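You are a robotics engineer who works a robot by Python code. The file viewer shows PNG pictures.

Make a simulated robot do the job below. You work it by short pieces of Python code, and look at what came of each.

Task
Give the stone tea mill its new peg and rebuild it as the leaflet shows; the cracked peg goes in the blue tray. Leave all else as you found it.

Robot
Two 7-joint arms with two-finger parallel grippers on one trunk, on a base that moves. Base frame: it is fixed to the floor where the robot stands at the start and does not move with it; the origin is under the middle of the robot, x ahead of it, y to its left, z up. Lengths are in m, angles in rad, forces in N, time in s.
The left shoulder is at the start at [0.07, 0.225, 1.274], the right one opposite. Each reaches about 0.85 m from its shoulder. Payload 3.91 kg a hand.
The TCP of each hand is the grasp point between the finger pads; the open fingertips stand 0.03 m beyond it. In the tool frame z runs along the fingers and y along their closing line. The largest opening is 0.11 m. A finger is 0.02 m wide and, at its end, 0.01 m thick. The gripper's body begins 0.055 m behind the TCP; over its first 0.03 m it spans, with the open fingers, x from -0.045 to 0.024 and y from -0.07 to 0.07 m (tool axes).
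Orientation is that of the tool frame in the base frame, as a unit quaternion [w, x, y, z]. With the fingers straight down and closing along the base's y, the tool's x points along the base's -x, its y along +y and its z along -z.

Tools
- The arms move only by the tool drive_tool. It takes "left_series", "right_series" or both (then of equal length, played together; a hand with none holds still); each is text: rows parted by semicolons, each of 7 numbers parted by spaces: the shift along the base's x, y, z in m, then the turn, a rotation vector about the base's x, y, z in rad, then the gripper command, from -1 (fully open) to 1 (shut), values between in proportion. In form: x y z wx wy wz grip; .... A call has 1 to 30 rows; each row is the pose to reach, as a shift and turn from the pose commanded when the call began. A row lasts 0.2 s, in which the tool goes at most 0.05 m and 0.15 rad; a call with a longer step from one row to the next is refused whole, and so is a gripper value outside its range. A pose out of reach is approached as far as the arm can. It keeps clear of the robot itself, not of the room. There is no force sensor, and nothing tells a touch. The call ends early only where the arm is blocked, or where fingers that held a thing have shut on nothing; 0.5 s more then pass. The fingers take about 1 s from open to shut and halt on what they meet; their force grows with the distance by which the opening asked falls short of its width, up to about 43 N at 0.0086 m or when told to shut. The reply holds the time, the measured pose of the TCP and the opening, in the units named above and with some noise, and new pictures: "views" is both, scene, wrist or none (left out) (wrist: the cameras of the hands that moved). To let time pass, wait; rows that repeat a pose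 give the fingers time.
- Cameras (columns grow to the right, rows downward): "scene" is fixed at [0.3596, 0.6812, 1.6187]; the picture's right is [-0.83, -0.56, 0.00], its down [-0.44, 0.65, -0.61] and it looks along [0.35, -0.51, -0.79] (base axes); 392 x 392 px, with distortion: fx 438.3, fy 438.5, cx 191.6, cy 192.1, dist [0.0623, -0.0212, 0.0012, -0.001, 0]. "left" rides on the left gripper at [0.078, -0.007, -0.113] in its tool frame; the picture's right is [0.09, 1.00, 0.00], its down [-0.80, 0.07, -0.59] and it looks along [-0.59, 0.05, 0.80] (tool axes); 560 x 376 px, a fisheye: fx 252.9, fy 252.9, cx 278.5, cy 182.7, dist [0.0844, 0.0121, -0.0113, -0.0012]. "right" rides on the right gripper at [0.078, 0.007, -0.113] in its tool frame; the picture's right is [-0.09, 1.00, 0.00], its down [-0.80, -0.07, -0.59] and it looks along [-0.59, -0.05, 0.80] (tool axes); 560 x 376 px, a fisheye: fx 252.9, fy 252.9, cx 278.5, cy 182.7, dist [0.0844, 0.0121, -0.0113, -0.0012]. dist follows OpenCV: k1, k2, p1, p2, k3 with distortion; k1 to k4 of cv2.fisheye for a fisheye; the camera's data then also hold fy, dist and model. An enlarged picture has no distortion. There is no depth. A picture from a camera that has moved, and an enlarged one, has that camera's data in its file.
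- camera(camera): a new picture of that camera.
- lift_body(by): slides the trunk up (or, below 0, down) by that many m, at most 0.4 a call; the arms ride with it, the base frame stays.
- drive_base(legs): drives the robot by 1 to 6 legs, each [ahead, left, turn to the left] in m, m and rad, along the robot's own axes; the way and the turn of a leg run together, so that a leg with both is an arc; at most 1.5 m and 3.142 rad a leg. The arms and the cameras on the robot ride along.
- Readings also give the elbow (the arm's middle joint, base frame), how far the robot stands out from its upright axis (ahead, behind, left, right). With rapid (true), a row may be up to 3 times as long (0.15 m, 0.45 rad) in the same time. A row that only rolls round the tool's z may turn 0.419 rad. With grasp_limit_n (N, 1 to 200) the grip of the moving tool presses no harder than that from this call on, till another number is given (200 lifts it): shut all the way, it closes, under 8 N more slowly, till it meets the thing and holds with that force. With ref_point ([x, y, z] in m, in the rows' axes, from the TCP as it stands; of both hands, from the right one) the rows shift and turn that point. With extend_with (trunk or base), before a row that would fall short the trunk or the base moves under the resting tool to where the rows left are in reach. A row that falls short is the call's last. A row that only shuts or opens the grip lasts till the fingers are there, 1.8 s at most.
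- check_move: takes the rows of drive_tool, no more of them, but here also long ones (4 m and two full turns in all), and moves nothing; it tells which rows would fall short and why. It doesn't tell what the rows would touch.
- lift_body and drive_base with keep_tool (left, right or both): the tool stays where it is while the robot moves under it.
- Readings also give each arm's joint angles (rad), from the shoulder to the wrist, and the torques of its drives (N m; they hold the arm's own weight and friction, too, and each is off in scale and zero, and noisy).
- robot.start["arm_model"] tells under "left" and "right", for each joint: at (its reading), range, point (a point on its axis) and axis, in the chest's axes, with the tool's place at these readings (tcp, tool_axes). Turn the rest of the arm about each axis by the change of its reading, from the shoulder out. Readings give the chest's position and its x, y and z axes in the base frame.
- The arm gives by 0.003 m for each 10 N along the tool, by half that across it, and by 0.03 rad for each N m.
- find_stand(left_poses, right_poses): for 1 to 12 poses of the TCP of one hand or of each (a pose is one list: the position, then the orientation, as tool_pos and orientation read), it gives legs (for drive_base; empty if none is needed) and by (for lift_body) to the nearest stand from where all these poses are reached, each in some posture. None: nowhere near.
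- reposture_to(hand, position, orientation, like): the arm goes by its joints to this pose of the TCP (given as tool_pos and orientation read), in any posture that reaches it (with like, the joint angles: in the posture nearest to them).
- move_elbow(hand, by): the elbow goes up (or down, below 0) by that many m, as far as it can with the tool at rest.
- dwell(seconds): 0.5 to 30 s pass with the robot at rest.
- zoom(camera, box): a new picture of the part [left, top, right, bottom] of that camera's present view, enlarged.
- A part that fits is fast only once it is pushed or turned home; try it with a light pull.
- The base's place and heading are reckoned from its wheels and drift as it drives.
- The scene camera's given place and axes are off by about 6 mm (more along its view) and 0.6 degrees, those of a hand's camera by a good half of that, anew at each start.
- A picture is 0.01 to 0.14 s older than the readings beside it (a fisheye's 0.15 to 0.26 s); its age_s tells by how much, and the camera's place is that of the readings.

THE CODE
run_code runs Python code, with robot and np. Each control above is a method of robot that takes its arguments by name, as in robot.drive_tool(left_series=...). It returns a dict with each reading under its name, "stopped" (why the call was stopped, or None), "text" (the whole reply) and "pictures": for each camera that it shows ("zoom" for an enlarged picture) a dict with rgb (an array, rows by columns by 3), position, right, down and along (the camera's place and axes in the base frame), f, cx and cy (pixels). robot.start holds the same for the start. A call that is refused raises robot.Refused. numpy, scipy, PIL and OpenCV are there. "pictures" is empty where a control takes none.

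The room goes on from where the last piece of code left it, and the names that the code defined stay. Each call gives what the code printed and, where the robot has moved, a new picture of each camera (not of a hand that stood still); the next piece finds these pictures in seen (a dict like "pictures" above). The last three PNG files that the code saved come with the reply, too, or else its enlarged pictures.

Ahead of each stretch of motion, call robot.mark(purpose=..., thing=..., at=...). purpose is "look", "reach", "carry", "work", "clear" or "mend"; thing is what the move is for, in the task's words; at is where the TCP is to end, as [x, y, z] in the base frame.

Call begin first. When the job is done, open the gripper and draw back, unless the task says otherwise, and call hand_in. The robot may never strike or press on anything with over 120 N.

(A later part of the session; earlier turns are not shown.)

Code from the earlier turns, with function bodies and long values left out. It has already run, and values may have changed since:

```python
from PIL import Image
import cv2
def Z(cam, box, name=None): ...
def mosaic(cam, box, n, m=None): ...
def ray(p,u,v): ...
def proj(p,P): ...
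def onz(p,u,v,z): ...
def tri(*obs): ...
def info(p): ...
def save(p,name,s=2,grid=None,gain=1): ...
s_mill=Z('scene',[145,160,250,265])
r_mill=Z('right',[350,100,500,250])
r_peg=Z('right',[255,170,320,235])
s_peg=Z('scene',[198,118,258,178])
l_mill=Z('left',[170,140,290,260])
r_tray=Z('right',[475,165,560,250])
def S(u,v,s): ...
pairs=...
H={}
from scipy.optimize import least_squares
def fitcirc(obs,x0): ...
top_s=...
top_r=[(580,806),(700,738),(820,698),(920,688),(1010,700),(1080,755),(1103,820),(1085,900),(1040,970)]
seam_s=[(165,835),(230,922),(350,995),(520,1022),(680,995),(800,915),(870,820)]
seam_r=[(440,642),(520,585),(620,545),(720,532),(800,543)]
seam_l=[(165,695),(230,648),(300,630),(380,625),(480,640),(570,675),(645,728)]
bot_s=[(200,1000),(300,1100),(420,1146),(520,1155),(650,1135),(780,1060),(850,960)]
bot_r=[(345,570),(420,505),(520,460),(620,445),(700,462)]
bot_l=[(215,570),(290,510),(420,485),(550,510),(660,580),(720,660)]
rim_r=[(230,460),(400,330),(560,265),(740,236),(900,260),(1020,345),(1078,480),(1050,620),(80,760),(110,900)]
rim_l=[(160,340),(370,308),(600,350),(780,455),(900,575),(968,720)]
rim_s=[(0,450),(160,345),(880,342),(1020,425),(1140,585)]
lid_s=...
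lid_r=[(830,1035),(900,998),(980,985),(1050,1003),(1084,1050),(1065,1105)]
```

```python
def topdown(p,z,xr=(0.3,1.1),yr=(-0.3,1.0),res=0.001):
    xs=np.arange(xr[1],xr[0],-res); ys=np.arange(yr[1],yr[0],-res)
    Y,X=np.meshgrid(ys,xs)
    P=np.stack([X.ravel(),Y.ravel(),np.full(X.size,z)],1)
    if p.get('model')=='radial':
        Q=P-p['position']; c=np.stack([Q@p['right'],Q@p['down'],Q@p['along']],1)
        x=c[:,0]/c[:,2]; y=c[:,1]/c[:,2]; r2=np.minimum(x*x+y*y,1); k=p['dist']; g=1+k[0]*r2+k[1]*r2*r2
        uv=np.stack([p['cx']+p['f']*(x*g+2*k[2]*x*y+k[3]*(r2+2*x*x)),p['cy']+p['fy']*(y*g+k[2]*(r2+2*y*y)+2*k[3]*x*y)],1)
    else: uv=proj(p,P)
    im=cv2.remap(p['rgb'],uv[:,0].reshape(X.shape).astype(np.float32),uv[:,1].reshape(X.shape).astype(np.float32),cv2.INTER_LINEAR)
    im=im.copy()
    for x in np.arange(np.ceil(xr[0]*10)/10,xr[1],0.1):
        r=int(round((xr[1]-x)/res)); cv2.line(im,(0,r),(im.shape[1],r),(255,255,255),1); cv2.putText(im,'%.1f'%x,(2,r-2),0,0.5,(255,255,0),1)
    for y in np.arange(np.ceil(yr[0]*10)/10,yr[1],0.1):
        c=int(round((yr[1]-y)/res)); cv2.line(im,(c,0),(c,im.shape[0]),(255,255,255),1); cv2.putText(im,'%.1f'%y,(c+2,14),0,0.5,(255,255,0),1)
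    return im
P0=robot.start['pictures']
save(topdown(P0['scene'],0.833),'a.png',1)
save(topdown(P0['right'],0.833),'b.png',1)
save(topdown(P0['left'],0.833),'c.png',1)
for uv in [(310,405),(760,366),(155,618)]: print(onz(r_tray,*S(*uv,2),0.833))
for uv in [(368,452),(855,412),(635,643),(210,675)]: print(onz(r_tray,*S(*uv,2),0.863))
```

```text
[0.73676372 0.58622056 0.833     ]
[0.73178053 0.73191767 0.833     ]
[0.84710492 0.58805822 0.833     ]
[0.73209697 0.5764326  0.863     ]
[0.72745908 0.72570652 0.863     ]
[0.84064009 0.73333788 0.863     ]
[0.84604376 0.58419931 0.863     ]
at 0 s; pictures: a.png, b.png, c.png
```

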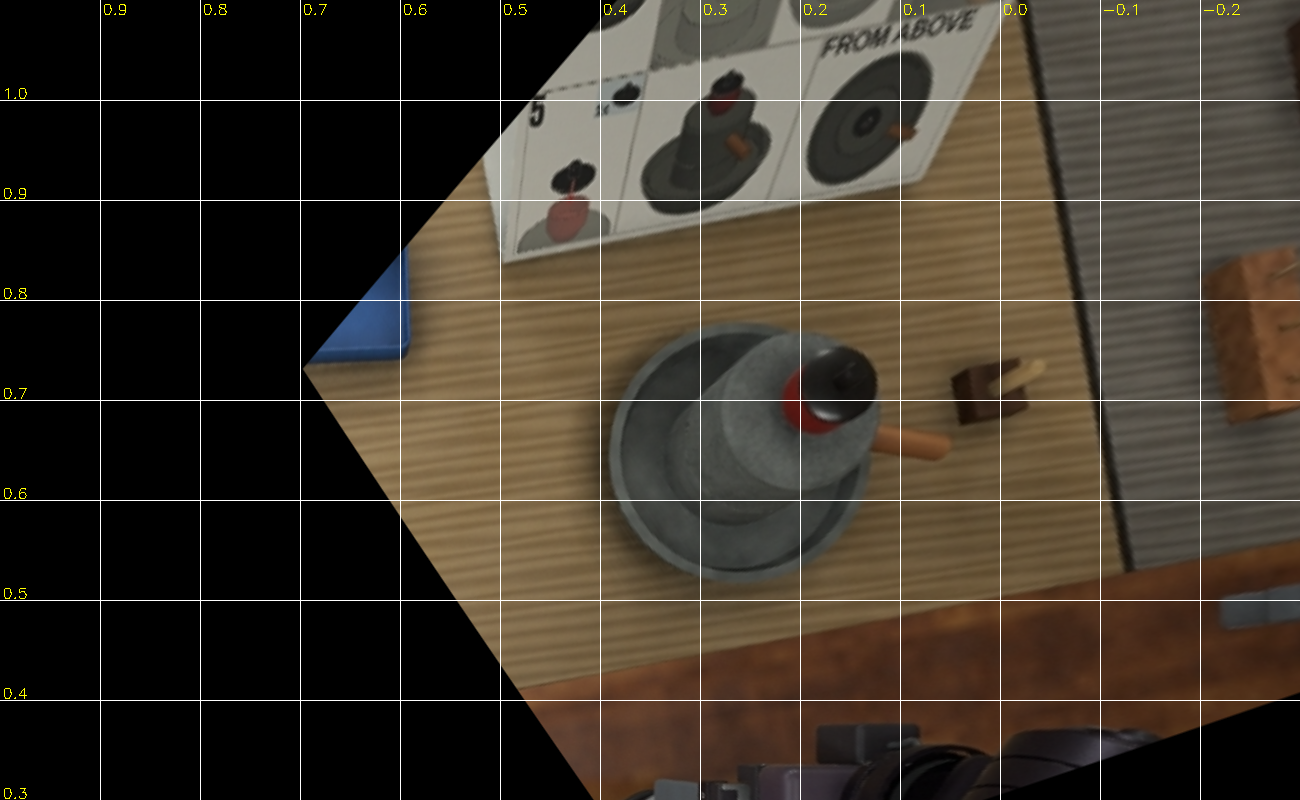

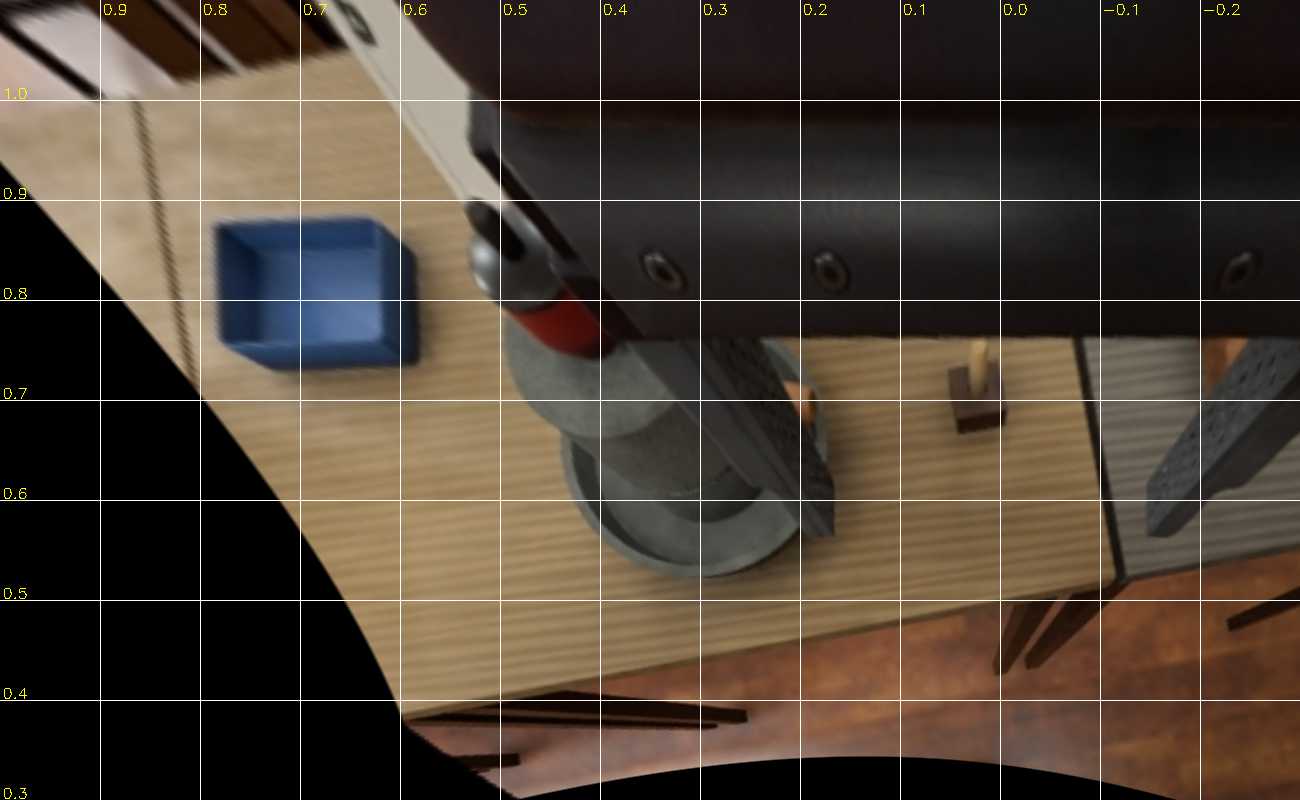

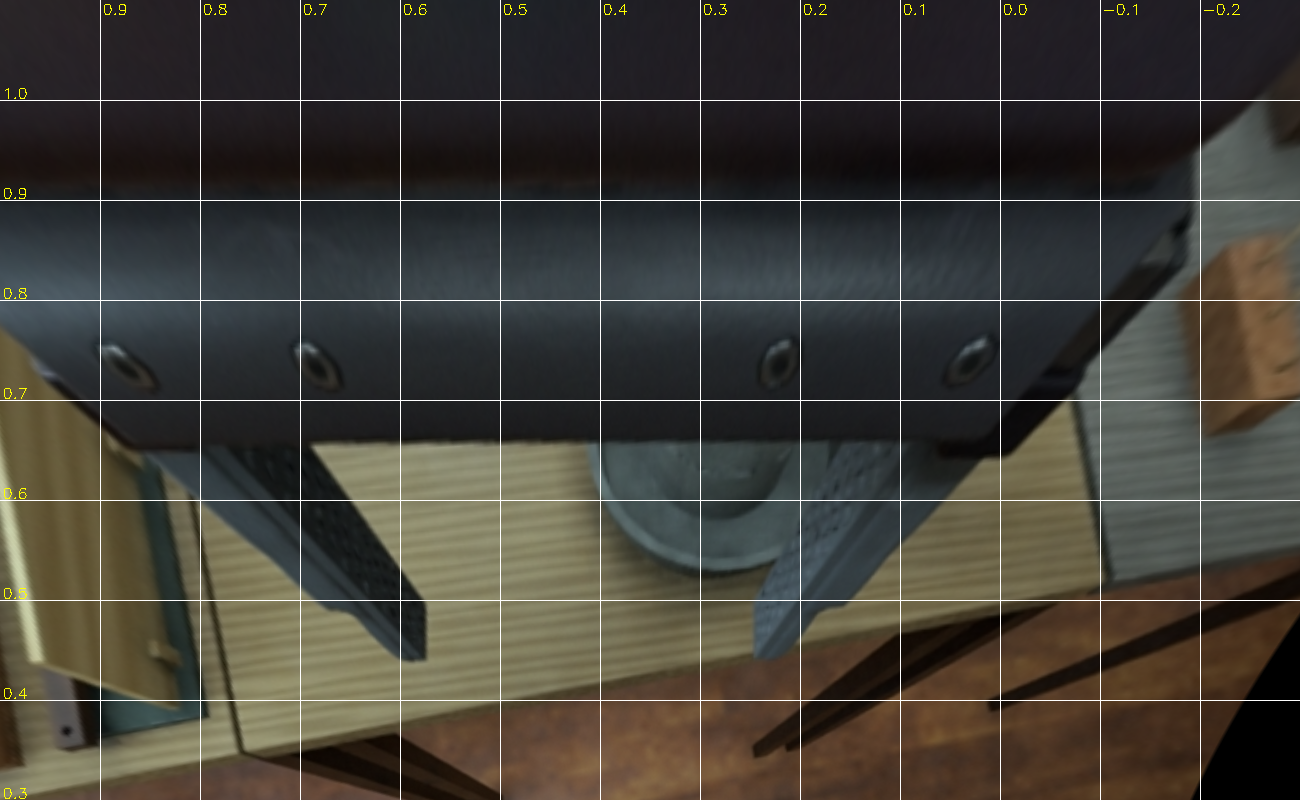

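```python
from scipy.spatial.transform import Rotation as Ro, Slerp
AM=robot.start['arm_model']
def fk(hand,q):
    m=AM[hand]; R=np.eye(3); t=np.zeros(3); pts=[]
    for i in range(7):
        a=np.array(m['axis'][i]); a=a/np.linalg.norm(a); p=np.array(m['point'][i])
        pts.append(R@p+t)
        Ri=cv2.Rodrigues(a*(q[i]-m['at'][i]))[0]
        t=t+R@(p-Ri@p); R=R@Ri
    return R@np.array(m['tcp'])+t, R@np.array(m['tool_axes']).T, np.array(pts)
def ori(yaw,pitch,flip=False):
    # fingers point toward heading yaw, pitch below horizontal; camera on the lower/back side unless flip
    y=np.radians(yaw); p=np.radians(pitch)
    z=np.array([np.cos(y)*np.cos(p),np.sin(y)*np.cos(p),-np.sin(p)]); yy=np.array([-np.sin(y),np.cos(y),0])
    if flip: yy=-yy
    return np.stack([np.cross(yy,z),yy,z],1)
def quat(R):
    q=Ro.from_matrix(R).as_quat(); return [float(q[3]),float(q[0]),float(q[1]),float(q[2])]
def mat(q): return Ro.from_quat([q[1],q[2],q[3],q[0]]).as_matrix()
def ik(hand,P,R,base,q0=None,w=0.003):
    Rb=Ro.from_rotvec([0,0,base[2]]).as_matrix(); c=np.array([base[0]+0.004,base[1]+.002,1.275+base[3]])
    Pc=Rb.T@(np.array(P)-c); Rc=Rb.T@R
    rg=np.array(AM[hand]['range']); mid=rg.mean(1); half=(rg[:,1]-rg[:,0])/2
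    q0=np.clip(AM[hand]['at'] if q0 is None else q0,rg[:,0]+.01,rg[:,1]-.01)
    def f(q):
        p,r,_=fk(hand,q)
        return np.concatenate([p-Pc,0.3*cv2.Rodrigues(r@Rc.T)[0].ravel(),w*((q-mid)/half)**3,w*0.3*(q-q0)])
    o=least_squares(f,q0,bounds=(rg[:,0],rg[:,1]),max_nfev=80)
    return o.x, np.linalg.norm(o.fun[:6]), (half-np.abs(o.x-mid)).min(), Rb@fk(hand,o.x)[2][3]+c
C=np.array([0.635,0.286,0]); SD=np.array([0.56,0.56,0]); hy=80
hd=-np.array([np.cos(np.radians(hy)),np.sin(np.radians(hy)),0])
up=np.array([0,0,1.])
np.set_printoptions(precision=4,suppress=True,linewidth=160)
for base in [(0.09,0.27,0.19,0),(0.09,0.27,0.19,-0.1),(0.09,0.36,0.0,0),(0.09,0.36,0.0,-0.1)]:
    print(base)
    for nm,h,P,R in [('R handle 60','right',C+hd*.1+up*.94,ori(hy,60)),('R handle sd60','right',SD+hd*.1+up*.88,ori(hy,60)),('R handle 45','right',C+hd*.1+up*.94,ori(hy,45)),('R handle sd45','right',SD+hd*.1+up*.88,ori(hy,45)),
        ('R newpeg','right',[.7,.025,.9],ori(60,90)),('R insert','right',C+up*.93,ori(60,90)),
        ('L V','left',C-hd*.066+up*.955,ori(hy-180,45)),('L V sd','left',SD-hd*.066+up*.895,ori(hy-180,45)),('L Vflip','left',C-hd*.066+up*.955,ori(hy-180,45,True)),
        ('L old','left',C+up*.93,ori(-45,90)),('L tray','left',[.78,.65,.89],ori(0,60))]:
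        q,e,mg,el=ik(h,P,R,base); print('  ',nm,q.round(2),'err %.4f margin %.2f'%(e,mg),el.round(2))
```

```text
(0.09, 0.27, 0.19, 0)
   R handle 60 [ 2.25 -0.4  -2.57  2.48 -0.79 -0.9  -3.  ] err 0.2568 margin 0.00 [0.4  0.23 1.43]
   R handle sd60 [ 2.28 -0.4  -2.37  2.07 -0.48 -0.45 -3.  ] err 0.2262 margin 0.00 [0.39 0.23 1.44]
   R handle 45 [ 2.28 -0.4  -2.57  2.49 -0.73 -1.05 -3.  ] err 0.2594 margin 0.00 [0.39 0.23 1.44]
   R handle sd45 [ 2.05 -0.4  -2.39  2.09 -0.71 -0.9  -3.  ] err 0.2168 margin 0.00 [0.42 0.24 1.39]
   R newpeg [ 1.8   0.17 -2.57  2.29 -1.42 -0.76 -3.  ] err 0.3292 margin 0.00 [0.5  0.08 1.33]
   R insert [ 2.45 -0.4  -2.57  1.98 -0.33  0.23 -3.  ] err 0.2084 margin 0.00 [0.36 0.22 1.48]
   L V [-1.15  2.57  0.71  1.71 -0.14  0.64  1.13] err 0.1204 margin 0.00 [0.33 0.7  1.37]
   L V sd [ 1.48  0.59 -2.22  0.85 -0.91  1.16  0.08] err 0.0001 margin 0.35 [0.34 0.7  1.24]
   L Vflip [ 1.36 -0.23 -1.8   0.03 -1.47  0.96  3.  ] err 0.0125 margin 0.00 [0.41 0.47 1.21]
   L old [-1.15  2.57  0.97  1.94 -0.75  0.15  1.96] err 0.2058 margin 0.00 [0.33 0.7  1.37]
   L tray [-1.15  2.57  0.45  1.44 -0.24  0.07  2.36] err 0.1179 margin 0.00 [0.32 0.7  1.36]
(0.09, 0.27, 0.19, -0.1)
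   R handle 60 [ 2.47 -0.4  -2.57  2.51 -0.62 -0.83 -3.  ] err 0.2592 margin 0.00 [0.36 0.22 1.38]
   R handle sd60 [ 2.7  -0.4  -2.4   2.06 -0.05 -0.06 -3.  ] err 0.1922 margin 0.00 [0.3  0.21 1.41]
   R handle 45 [ 2.48 -0.4  -2.57  2.51 -0.58 -1.   -3.  ] err 0.2552 margin 0.00 [0.35 0.22 1.38]
   R handle sd45 [ 2.58 -0.4  -2.33  2.17 -0.29 -0.51 -3.  ] err 0.1869 margin 0.00 [0.33 0.22 1.4 ]
   R newpeg [ 2.29 -0.06 -2.57  2.46 -1.03 -0.38 -3.  ] err 0.3286 margin 0.00 [0.43 0.13 1.36]
   R insert [ 2.74 -0.4  -2.57  1.99 -0.12  0.48 -3.  ] err 0.1942 margin 0.00 [0.3  0.21 1.42]
   L V [-1.15  2.57  0.9   1.62 -0.31  0.77  1.14] err 0.0763 margin 0.00 [0.33 0.7  1.27]
   L V sd [ 1.74  0.7  -2.24  1.07 -1.04  1.16  0.11] err 0.0001 margin 0.32 [0.32 0.73 1.21]
   L Vflip [-1.15  2.57  1.07  1.22 -1.45  1.24  3.  ] err 0.2332 margin 0.00 [0.33 0.69 1.27]
   L old [-1.15  2.57  1.17  1.9  -0.95  0.23  1.98] err 0.1777 margin 0.00 [0.33 0.69 1.28]
   L tray [-1.15  2.57  0.63  1.33 -0.43  0.16  2.29] err 0.0635 margin 0.00 [0.33 0.7  1.27]
(0.09, 0.36, 0.0, 0)
   R handle 60 [ 2.14 -0.4  -2.57  2.51 -1.   -1.05 -3.  ] err 0.2966 margin 0.00 [0.4  0.26 1.41]
   R handle sd60 [ 1.92 -0.4  -2.28  2.22 -1.08 -0.93 -3.  ] err 0.2555 margin 0.00 [0.42 0.27 1.36]
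   R handle 45 [ 2.18 -0.4  -2.57  2.5  -0.91 -1.17 -3.  ] err 0.3009 margin 0.00 [0.39 0.26 1.42]
   R handle sd45 [ 1.79 -0.4  -2.38  2.18 -1.12 -1.24 -3.  ] err 0.2439 margin 0.00 [0.43 0.26 1.32]
   R newpeg [ 1.79  0.09 -2.57  2.26 -1.47 -0.82 -3.  ] err 0.3726 margin 0.00 [0.46 0.12 1.32]
   R insert [ 2.51 -0.4  -2.57  2.01 -0.25  0.22 -3.  ] err 0.2461 margin 0.00 [0.33 0.26 1.48]
   L V [-1.15  2.57  0.67  1.72 -0.08  0.54  1.27] err 0.0947 margin 0.00 [0.4  0.74 1.37]
   L V sd [ 1.27  0.98 -1.7   1.27 -1.04  0.73  0.16] err 0.0000 margin 0.42 [0.33 0.82 1.22]
   L Vflip [ 1.33 -0.12 -1.22  0.03 -1.47  0.42  3.  ] err 0.0398 margin 0.00 [0.45 0.53 1.21]
   L old [-1.15  2.57  0.96  1.92 -0.76  0.15  2.13] err 0.1996 margin 0.00 [0.4  0.73 1.37]
   L tray [-1.15  2.57  0.38  1.49 -0.27 -0.01  2.54] err 0.0707 margin 0.00 [0.4  0.74 1.36]
(0.09, 0.36, 0.0, -0.1)
   R handle 60 [ 2.28 -0.4  -2.57  2.51 -0.92 -1.04 -3.  ] err 0.2997 margin 0.00 [0.38 0.26 1.34]
   R handle sd60 [ 2.86 -0.4  -2.21  2.23 -0.13 -0.16 -3.  ] err 0.2244 margin 0.00 [0.25 0.27 1.43]
   R handle 45 [ 2.34 -0.4  -2.57  2.51 -0.8  -1.17 -3.  ] err 0.2981 margin 0.00 [0.37 0.26 1.35]
   R handle sd45 [ 2.65 -0.4  -2.19  2.31 -0.39 -0.6  -3.  ] err 0.2195 margin 0.00 [0.3  0.27 1.41]
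   R newpeg [ 2.52 -0.4  -2.57  2.45 -0.73 -0.27 -3.  ] err 0.3703 margin 0.00 [0.33 0.26 1.39]
   R insert [ 2.79 -0.4  -2.57  1.99 -0.01  0.52 -3.  ] err 0.2286 margin 0.00 [0.27 0.26 1.42]
   L V [-1.15  2.57  0.87  1.63 -0.26  0.68  1.29] err 0.0464 margin 0.00 [0.4  0.73 1.27]
   L V sd [ 1.53  1.1  -1.76  1.46 -1.15  0.78  0.27] err 0.0001 margin 0.31 [0.31 0.84 1.17]
   L Vflip [ 1.3  -0.11  0.73  0.03 -1.47 -1.55  2.81] err 0.0603 margin 0.00 [0.45 0.56 1.11]
   L old [-1.15  2.57  1.17  1.88 -0.96  0.23  2.14] err 0.1715 margin 0.00 [0.4  0.73 1.28]
   L tray [-1.15  2.57  0.6   1.36 -0.52  0.09  2.46] err 0.0117 margin 0.00 [0.4  0.74 1.27]
at 0 s; pictures: none, as the robot has not moved
```

```python
import time
rng=np.random.default_rng(0)
def ikm(h,P,R,base,n=10):
    rg=np.array(AM[h]['range']); out=[]
    for i in range(n):
        q0=rg.mean(1)+(rng.random(7)-.5)*(rg[:,1]-rg[:,0])*0.8
        q,e,mg,el=ik(h,P,R,base,q0)
        if e<0.002:
            q,e,mg,el=ik(h,P,R,base,q); q,e,mg,el=ik(h,P,R,base,q)
            if all(np.abs(q-o[0]).max()>0.5 for o in out): out.append((q,mg,el))
    return sorted(out,key=lambda o:-o[1])
t0=time.time()
for base in [(0.12,0.30,0.19,-0.05)]:
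    print(base)
    for nm,h,P,R in [('R handle 60','right',C+hd*.1+up*.94,ori(hy,60)),('R handle sd60','right',SD+hd*.1+up*.88,ori(hy,60)),('R handle 45f','right',C+hd*.1+up*.94,ori(hy,45,1)),('R handle sd45f','right',SD+hd*.1+up*.88,ori(hy,45,1)),
        ('R newpeg f','right',[.7,.025,.9],ori(80,90,1)),('R insert f','right',C+up*.93,ori(80,90,1)),
        ('L V','left',C-hd*.066+up*.955,ori(hy-180,45)),('L V sd','left',SD-hd*.066+up*.895,ori(hy-180,45)),('L Vflip','left',C-hd*.066+up*.955,ori(hy-180,45,True)),
        ('L old','left',C+up*.93,ori(-100,90)),('L tray','left',[.78,.65,.89],ori(0,45))]:
        print(nm)
        for q,mg,el in ikm(h,P,R,base)[:3]: print('    ',q.round(2),'margin %.2f'%mg,el.round(2))
print(time.time()-t0)
```

```text
(0.12, 0.3, 0.19, -0.05)
R handle 60
     [ 1.4   1.21 -1.55  1.96 -1.    0.13  1.11] margin 0.47 [ 0.4  -0.15  1.2 ]
     [-0.85  2.21  0.42  2.01 -0.41  0.3   1.37] margin 0.30 [ 0.42 -0.11  1.33]
R handle sd60
     [ 1.25  0.4  -1.59  1.74 -0.93 -0.33  1.51] margin 0.54 [0.52 0.04 1.14]
     [-0.03 -0.4  -0.45  1.79  0.45 -1.57 -1.25] margin 0.00 [0.22 0.22 0.95]
R handle 45f
     [ 1.08  1.34 -1.33  1.96 -0.75  0.27 -2.16] margin 0.55 [ 0.37 -0.18  1.19]
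     [-0.83  2.12  0.23  2.   -0.07  0.37 -1.84] margin 0.33 [ 0.41 -0.13  1.32]
     [ 2.09 -0.04  2.57  1.89  1.29  0.03 -1.24] margin 0.00 [0.5  0.14 1.36]
R handle sd45f
     [ 1.02  0.57 -1.48  1.83 -0.63 -0.35 -1.93] margin 0.68 [ 0.48 -0.01  1.09]
R newpeg f
     [ 1.79  0.95 -2.13  1.43 -1.22  0.18 -2.29] margin 0.25 [ 0.46 -0.1   1.26]
     [ 1.89 -0.19  2.28  1.5   0.95  0.36 -0.94] margin 0.21 [0.5  0.19 1.31]
     [-1.03  2.41  0.42  1.52 -0.82  0.42 -2.05] margin 0.12 [ 0.47 -0.06  1.33]
R insert f
     [ 1.89  0.39 -2.13  1.62 -1.13  0.28 -1.57] margin 0.34 [0.52 0.05 1.3 ]
L V
     [ 1.53  0.34 -1.76  1.23 -0.89  0.69  0.71] margin 0.58 [0.41 0.67 1.21]
L V sd
     [ 1.57  0.81 -2.03  1.22 -1.05  0.94  0.13] margin 0.42 [0.32 0.78 1.22]
L Vflip
     [ 1.62  0.34 -1.92  1.27 -0.7   0.75 -2.3 ] margin 0.65 [0.42 0.67 1.23]
L old
     [ 1.79 -0.28 -2.08  1.04 -1.16  0.47  1.  ] margin 0.12 [0.44 0.49 1.28]
     [ 0.63 -0.35 -0.69  1.24  0.43 -1.96 -1.59] margin 0.04 [0.34 0.45 1.01]
L tray
     [ 1.05  0.7  -1.22  1.25 -0.58 -0.44  1.48] margin 0.88 [0.32 0.75 1.11]
     [ 0.66  0.48 -0.49  1.24 -0.64 -0.71  0.93] margin 0.83 [0.3  0.69 1.02]
     [ 1.74 -0.4   2.42  1.26  0.52 -0.35 -2.69] margin 0.00 [0.44 0.48 1.26]
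4.325225591659546
at 0 s; pictures: none, as the robot has not moved
```

```python
qR=np.array([1.3,0.9,-1.6,1.8,-0.8,0.1,-2.0]); qL=np.array([1.5,0.5,-1.8,1.3,-0.9,0.6,0.7])
for base in [(0.12,0.30,0.19,0),(0.12,0.30,0.19,-0.08),(0.12,0.30,0.08,-0.08),(0.12,0.33,0.0,-0.08),(0.12,0.33,0.0,0.0),(0.13,0.30,0.08,0)]:
    s=''
    for nm,h,P,R in [('Rh','right',C+hd*.1+up*.94,ori(hy,45,1)),('Rh^','right',C+hd*.1+up*1.01,ori(hy,45,1)),('Rsd','right',SD+hd*.1+up*.88,ori(hy,45,1)),
        ('Rnew','right',[.7,.025,.9],ori(70,75,1)),('Rins','right',C+up*.93,ori(70,75,1)),('Rnew90','right',[.7,.025,.9],ori(80,90,1)),('Rins90','right',C+up*.99,ori(80,90,1)),
        ('LV','left',C-hd*.066+up*.955,ori(hy-180,45)),('LV^','left',C-hd*.066+up*1.025,ori(hy-180,45)),('Lsd','left',SD-hd*.066+up*.895,ori(hy-180,45)),
        ('Lold','left',C+up*.93,ori(-50,60)),('Ltray','left',[.78,.65,.89],ori(0,60))]:
        q,e,mg,el=ik(h,P,R,base,qR if h=='right' else qL); s+=' %s %.2f/%.1f%s'%(nm,mg,q[3],'!' if e>.002 else '')
    print(base,s)
save(topdown(P0['left'],0.0,(-0.3,1.0),(-0.6,1.4),0.002),'a.png',1)
save(topdown(P0['scene'],0.0,(-0.3,1.0),(-0.6,1.4),0.002),'b.png',1)
save(P0['left'],'c.png',2)
```

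```text
(0.12, 0.3, 0.19, 0)  Rh 0.63/1.9 Rh^ 0.53/2.0 Rsd 0.78/1.7 Rnew 0.43/1.4 Rins 0.42/1.7 Rnew90 0.30/1.4 Rins90 0.31/1.6 LV 0.59/1.1 LV^ 0.57/1.3 Lsd 0.47/1.1 Lold 0.55/1.5 Ltray 0.64/0.9
(0.12, 0.3, 0.19, -0.08)  Rh 0.51/2.0 Rh^ 0.47/2.0 Rsd 0.63/1.9 Rnew 0.28/1.5 Rins 0.37/1.8 Rnew90 0.20/1.5 Rins90 0.29/1.7 LV 0.57/1.3 LV^ 0.56/1.3 Lsd 0.41/1.3 Lold 0.49/1.6 Ltray 0.50/1.0
(0.12, 0.3, 0.08, -0.08)  Rh 0.60/1.9 Rh^ 0.55/2.0 Rsd 0.72/1.8 Rnew 0.33/1.4 Rins 0.39/1.7 Rnew90 0.25/1.4 Rins90 0.31/1.5 LV 0.57/1.4 LV^ 0.55/1.5 Lsd 0.36/1.4 Lold 0.49/1.7 Ltray 0.51/1.2
(0.12, 0.33, 0.0, -0.08)  Rh 0.64/1.8 Rh^ 0.55/1.9 Rsd 0.73/1.8 Rnew 0.36/1.3 Rins 0.40/1.6 Rnew90 0.27/1.2 Rins90 0.32/1.5 LV 0.58/1.5 LV^ 0.55/1.5 Lsd 0.36/1.5 Lold 0.47/1.7 Ltray 0.50/1.3
(0.12, 0.33, 0.0, 0.0)  Rh 0.72/1.7 Rh^ 0.65/1.8 Rsd 0.80/1.6 Rnew 0.46/1.2 Rins 0.44/1.6 Rnew90 0.34/1.1 Rins90 0.33/1.5 LV 0.61/1.4 LV^ 0.58/1.5 Lsd 0.47/1.4 Lold 0.55/1.6 Ltray 0.65/1.2
(0.13, 0.3, 0.08, 0)  Rh 0.68/1.8 Rh^ 0.58/1.9 Rsd 0.81/1.7 Rnew 0.44/1.4 Rins 0.43/1.6 Rnew90 0.32/1.3 Rins90 0.33/1.5 LV 0.60/1.3 LV^ 0.57/1.4 Lsd 0.45/1.3 Lold 0.55/1.6 Ltray 0.65/1.1
at 0 s; pictures: a.png, b.png, c.png
```

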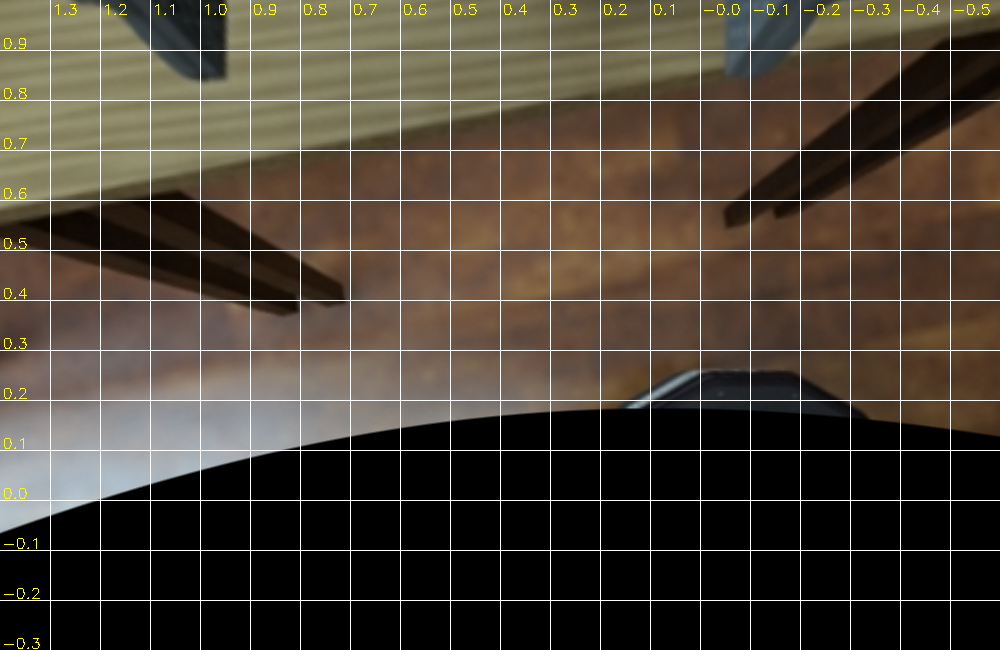

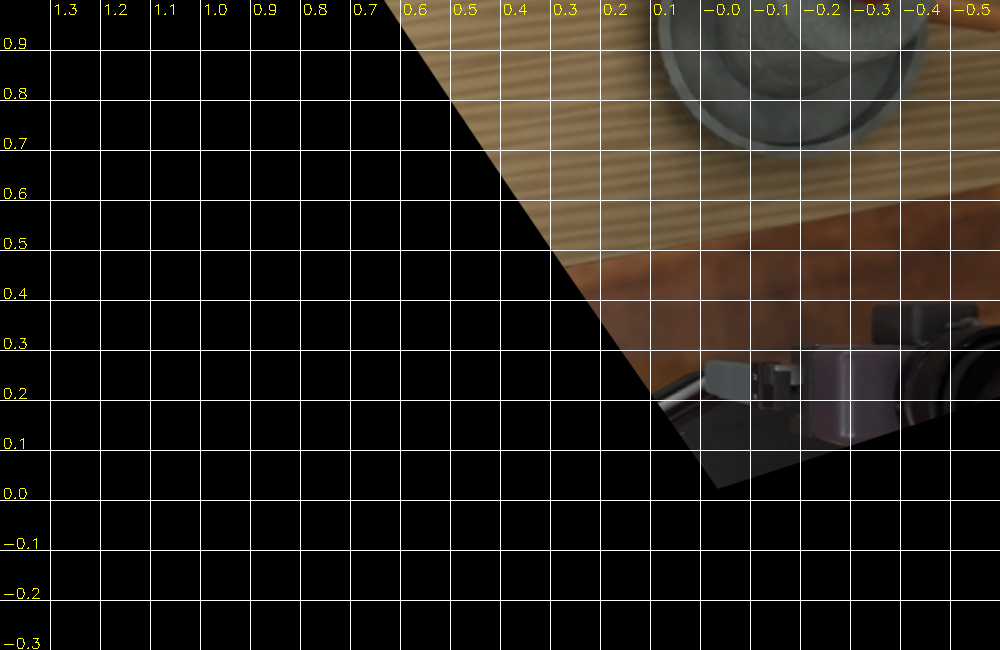

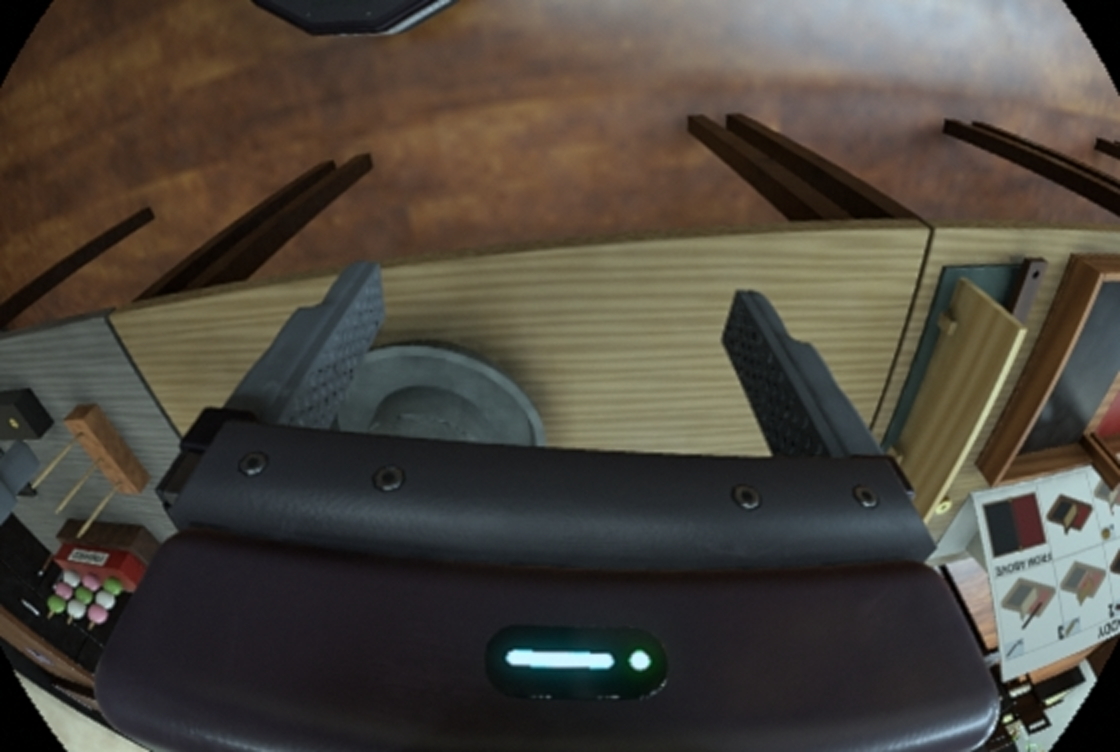

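```python
ref={'dish':Z('scene',[122,156,262,296]),'stone':Z('scene',[147,170,237,260]),'hop':Z('scene',[160,165,225,230]),'seam':Z('scene',[155,200,225,270]),'handle':Z('scene',[195,150,255,210])}
robot.mark(purpose='reach',thing='upper stone of the tea mill',at=[0.562,0.348,1.12])
r=robot.drive_base(legs=[[0.12,0.32,0.0]])
print(r['text'])
```

```text
t: 3.1
left_tool_pos: [0.4423, 0.7242, 1.1259]
left_orientation: [0.0, -0.004, 1.0, -0.001]
left_finger_gap: 0.1102
left_joint angles: [0.276, 2.246, -0.215, 2.262, -1.206, 0.56, 2.199]
left_joint torques: [5.88, 8.72, 5.22, -3.53, -0.18, 0.17, 0.08]
left_elbow: [0.1549, 0.7833, 1.4562]
right_tool_pos: [0.5638, 0.3556, 1.1211]
right_orientation: [-0.001, -0.002, 1.0, -0.001]
right_finger_gap: 0.11
right_joint angles: [2.409, 0.024, -2.176, 1.721, -0.869, 0.747, -3.005]
right_joint torques: [14.0, 5.86, 5.0, -5.59, 0.01, -0.04, -0.18]
right_elbow: [0.4044, 0.1084, 1.4892]
trunk travel left (down, up): [-0.769, 0.171]
robot x, y, heading: [0.1221, 0.3239, 0.007]
stands out: [0.489, 0.265, 0.545, 0.289]
chest position: [0.1257, 0.3283, 1.2737]
chest axes: [[1.0, 0.0057, -0.0032], [-0.0057, 1.0, -0.0024], [0.0032, 0.0024, 1.0]]
at 3 s; pictures: scene, right, left, 028_zoom.png, 029_zoom.png, 030_zoom.png
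```

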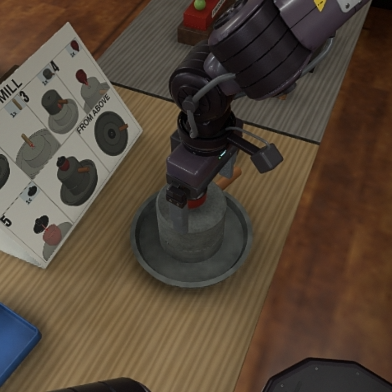

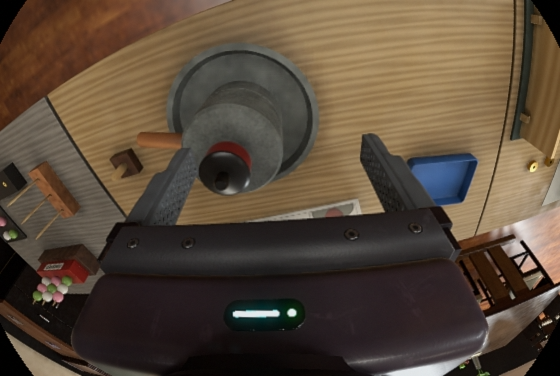

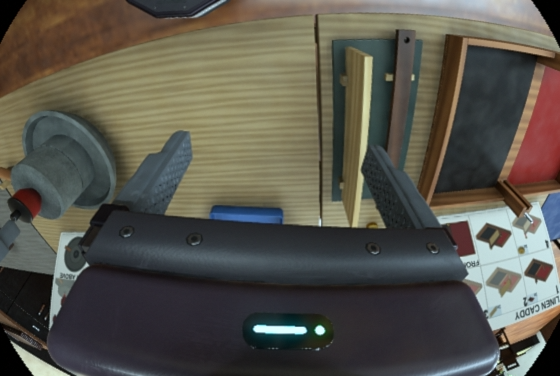

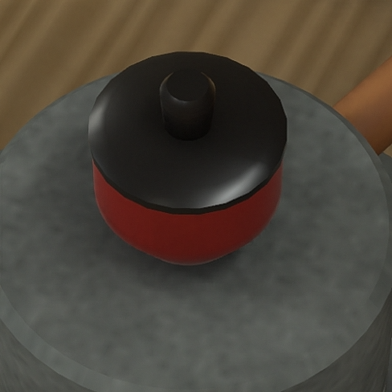

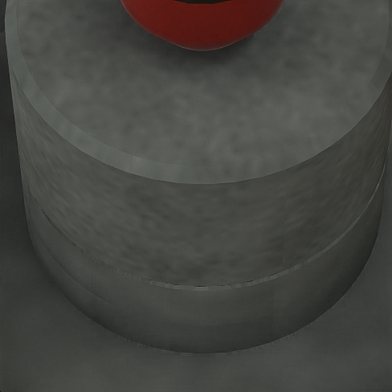

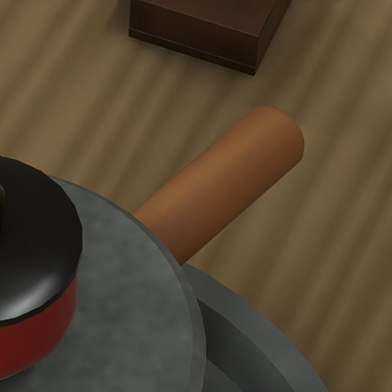

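```python
P1=dict(seen)
r1=Z('right',[155,35,325,205]); save(r1,'a.png',2.5,gain=1.4)
l1=Z('left',[0,100,130,230]); save(l1,'b.png',2.5,gain=1.4)
r1h=Z('right',[100,110,195,205]); save(r1h,'c.png',2.5,gain=1.4)
print(info(r1),info(l1),info(r1h))
```

```text
{'position': array([0.4848, 0.3626, 1.2344]), 'right': array([ 0.0834,  0.9965, -0.003 ]), 'down': array([ 0.8027, -0.0654,  0.5928]), 'along': array([ 0.5905, -0.0517, -0.8054]), 'f': 720.6, 'cx': 412.4, 'cy': 492.1, 'age_s': 0.228} {'position': array([0.3636, 0.7165, 1.2394]), 'right': array([-0.0958,  0.9954, -0.0028]), 'down': array([0.8014, 0.0789, 0.593 ]), 'along': array([ 0.5905,  0.0545, -0.8052]), 'f': 539.2, 'cx': 906.7, 'cy': 339.8, 'age_s': 0.183} {'position': array([0.4848, 0.3626, 1.2344]), 'right': array([ 0.0834,  0.9965, -0.003 ]), 'down': array([ 0.8027, -0.0654,  0.5928]), 'along': array([ 0.5905, -0.0517, -0.8054]), 'f': 1152.6, 'cx': 951.9, 'cy': 415.4, 'age_s': 0.228}
at 3 s; pictures: a.png, b.png, c.png
```

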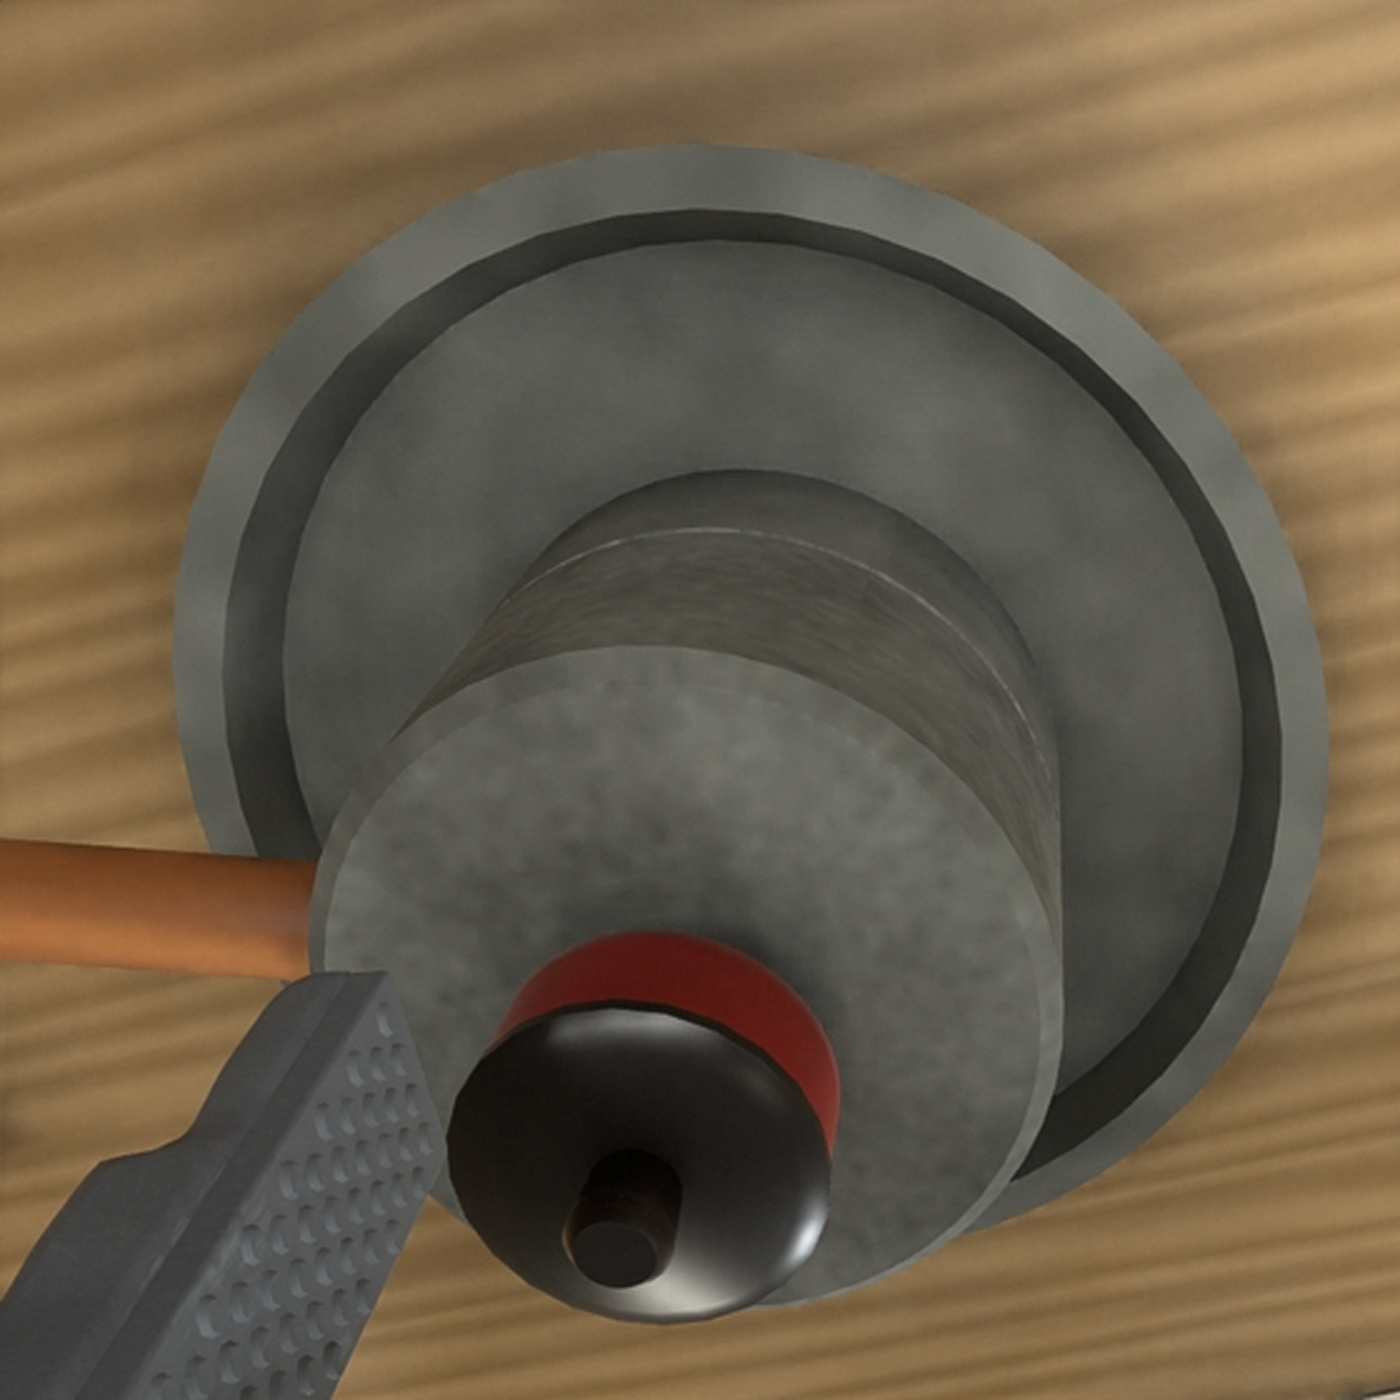

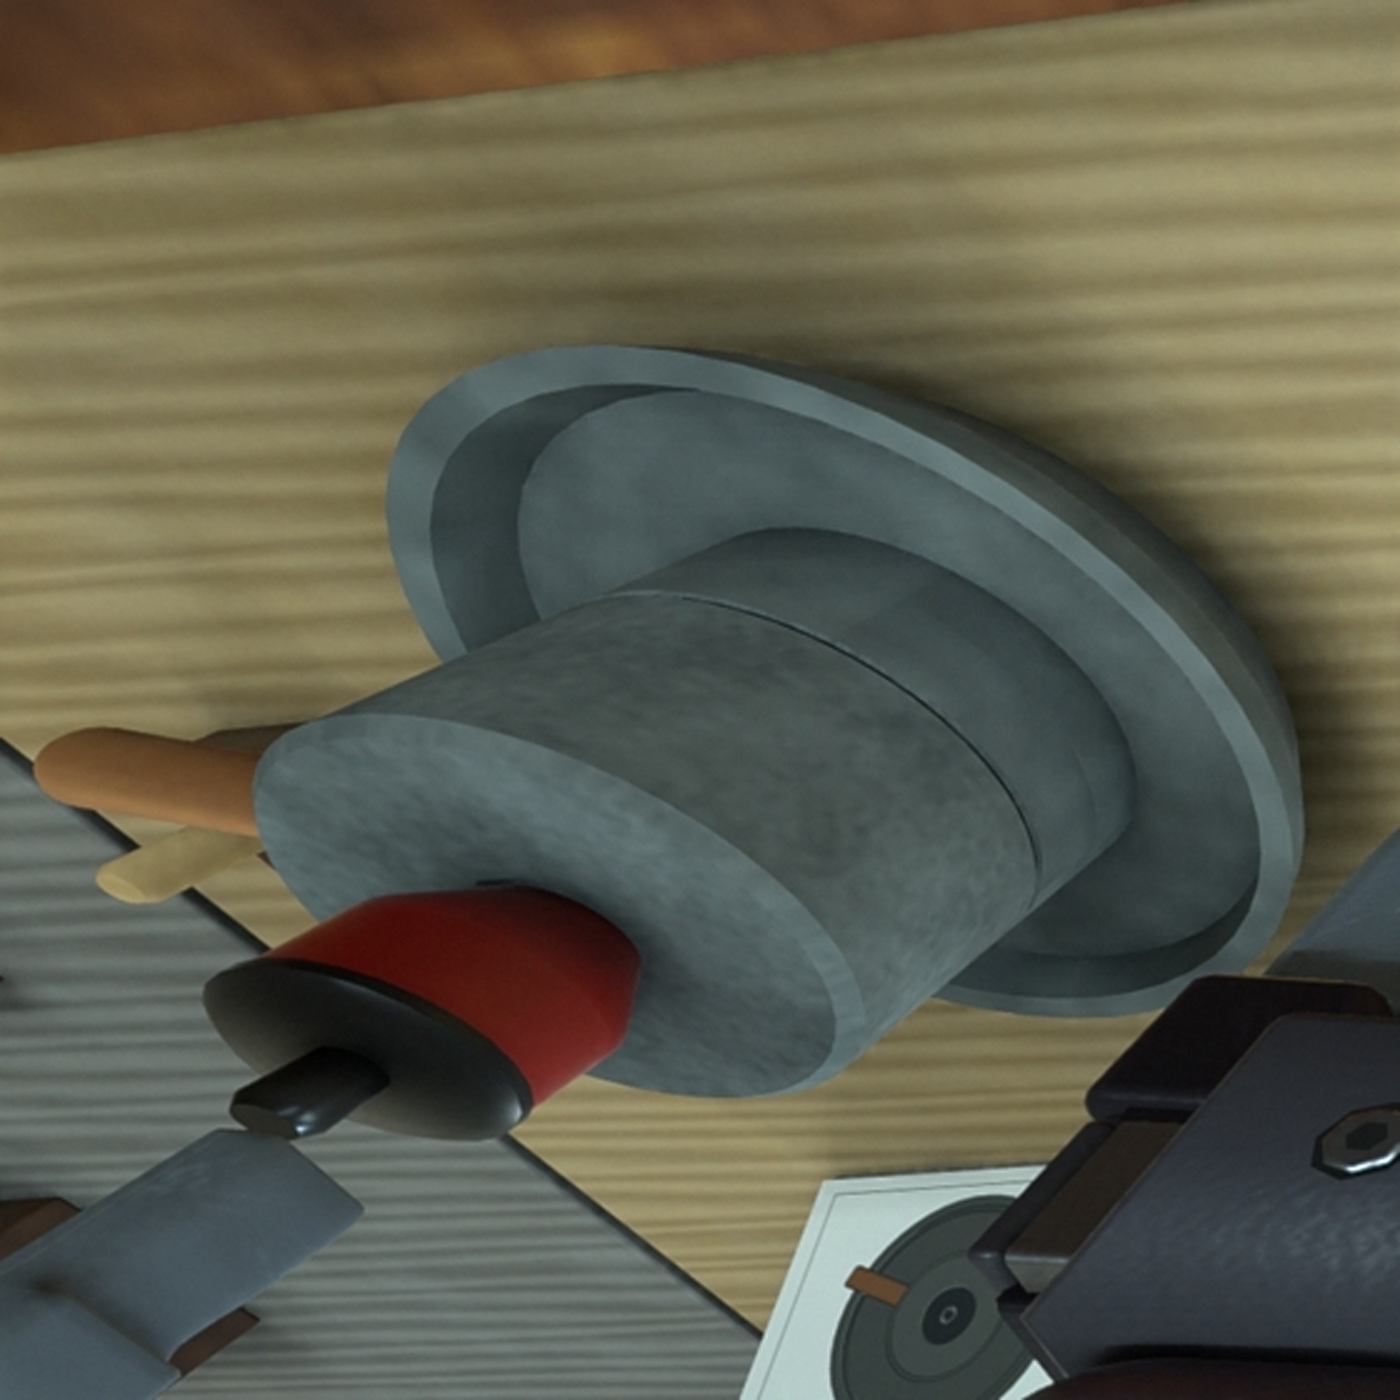

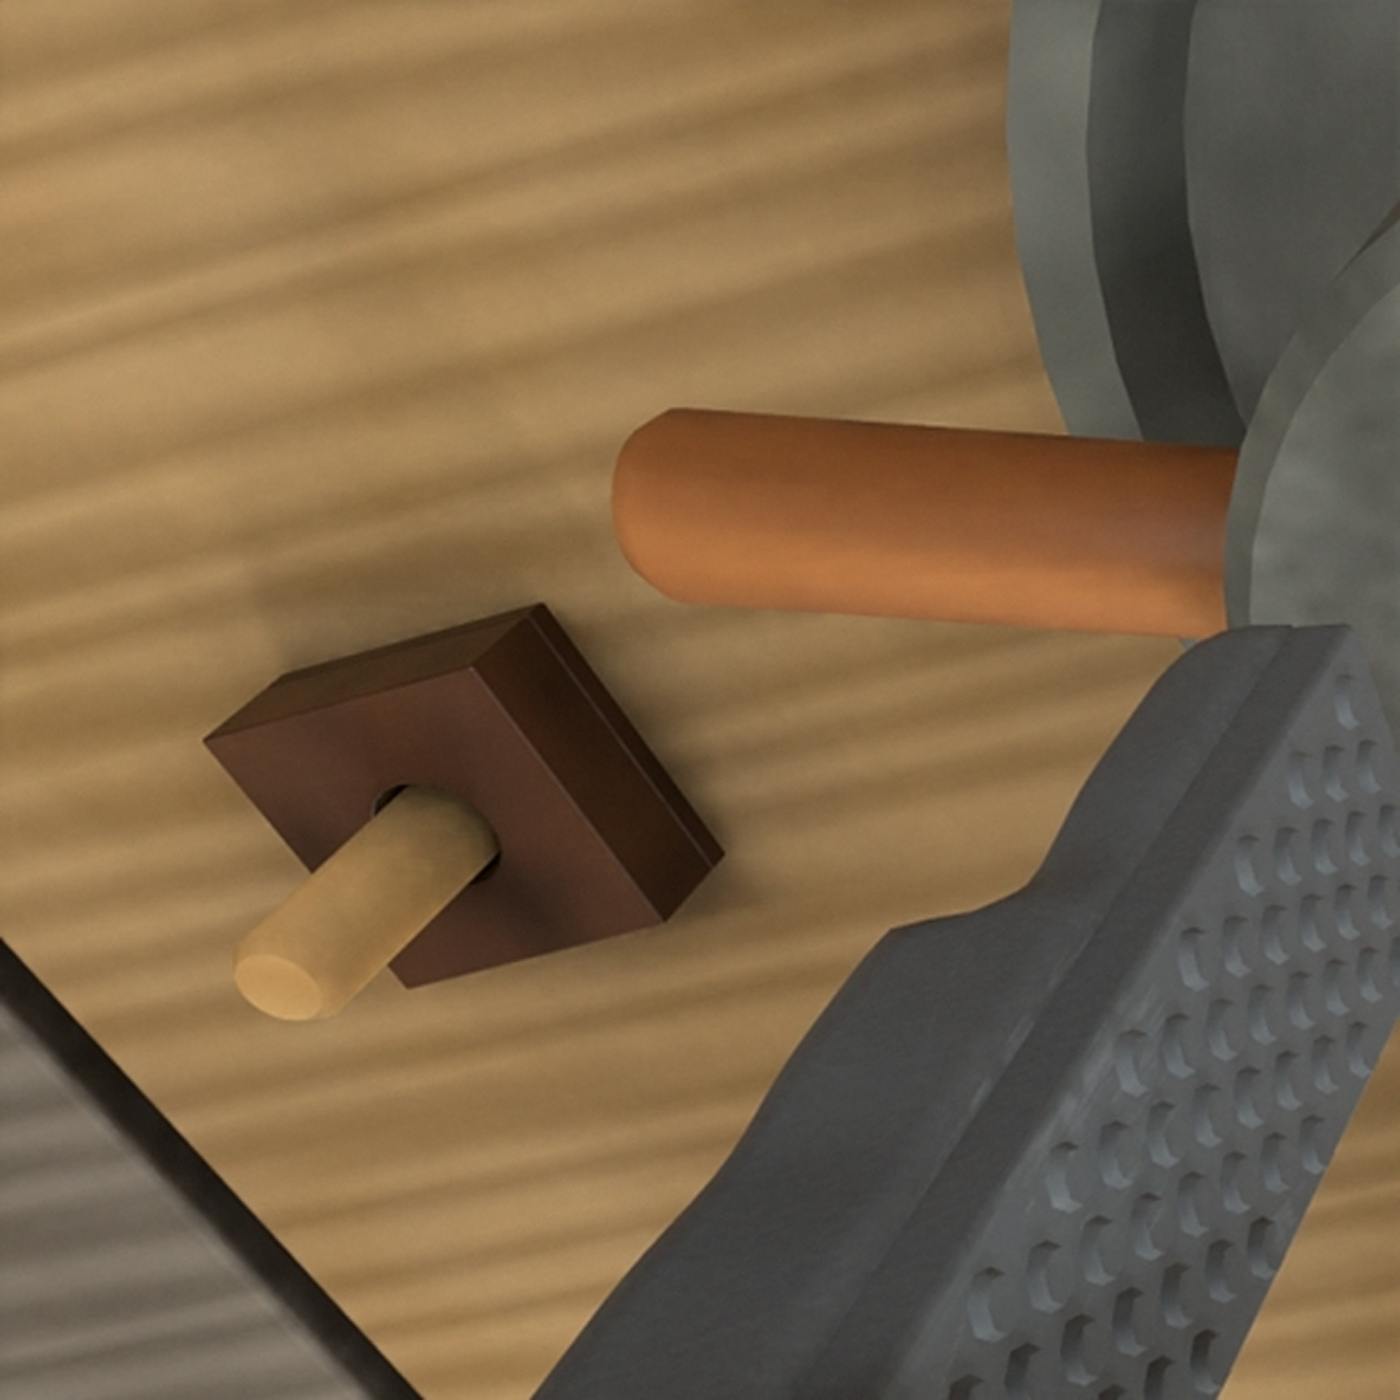

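```python
fr_a=Z('right',[165,135,215,185]); fr_b=Z('right',[345,122,395,172])
fl_a=Z('left',[160,120,210,170]); fl_b=Z('left',[345,135,395,185])
save(np.hstack([fr_a['rgb'],fr_b['rgb']]),'a.png',1.5,gain=1.8)
save(np.hstack([fl_a['rgb'],fl_b['rgb']]),'b.png',1.5,gain=1.8)
s_f=Z('scene',[160,195,210,245]); save(s_f,'c.png',2.5,gain=1.8)
rr=robot.camera(camera='right'); print(rr['text']); print(rr.keys())
R1=r
```

```text
taken
dict_keys(['stopped', 'text', 'taken', 'pictures'])
at 3 s; pictures: a.png, b.png, c.png
```

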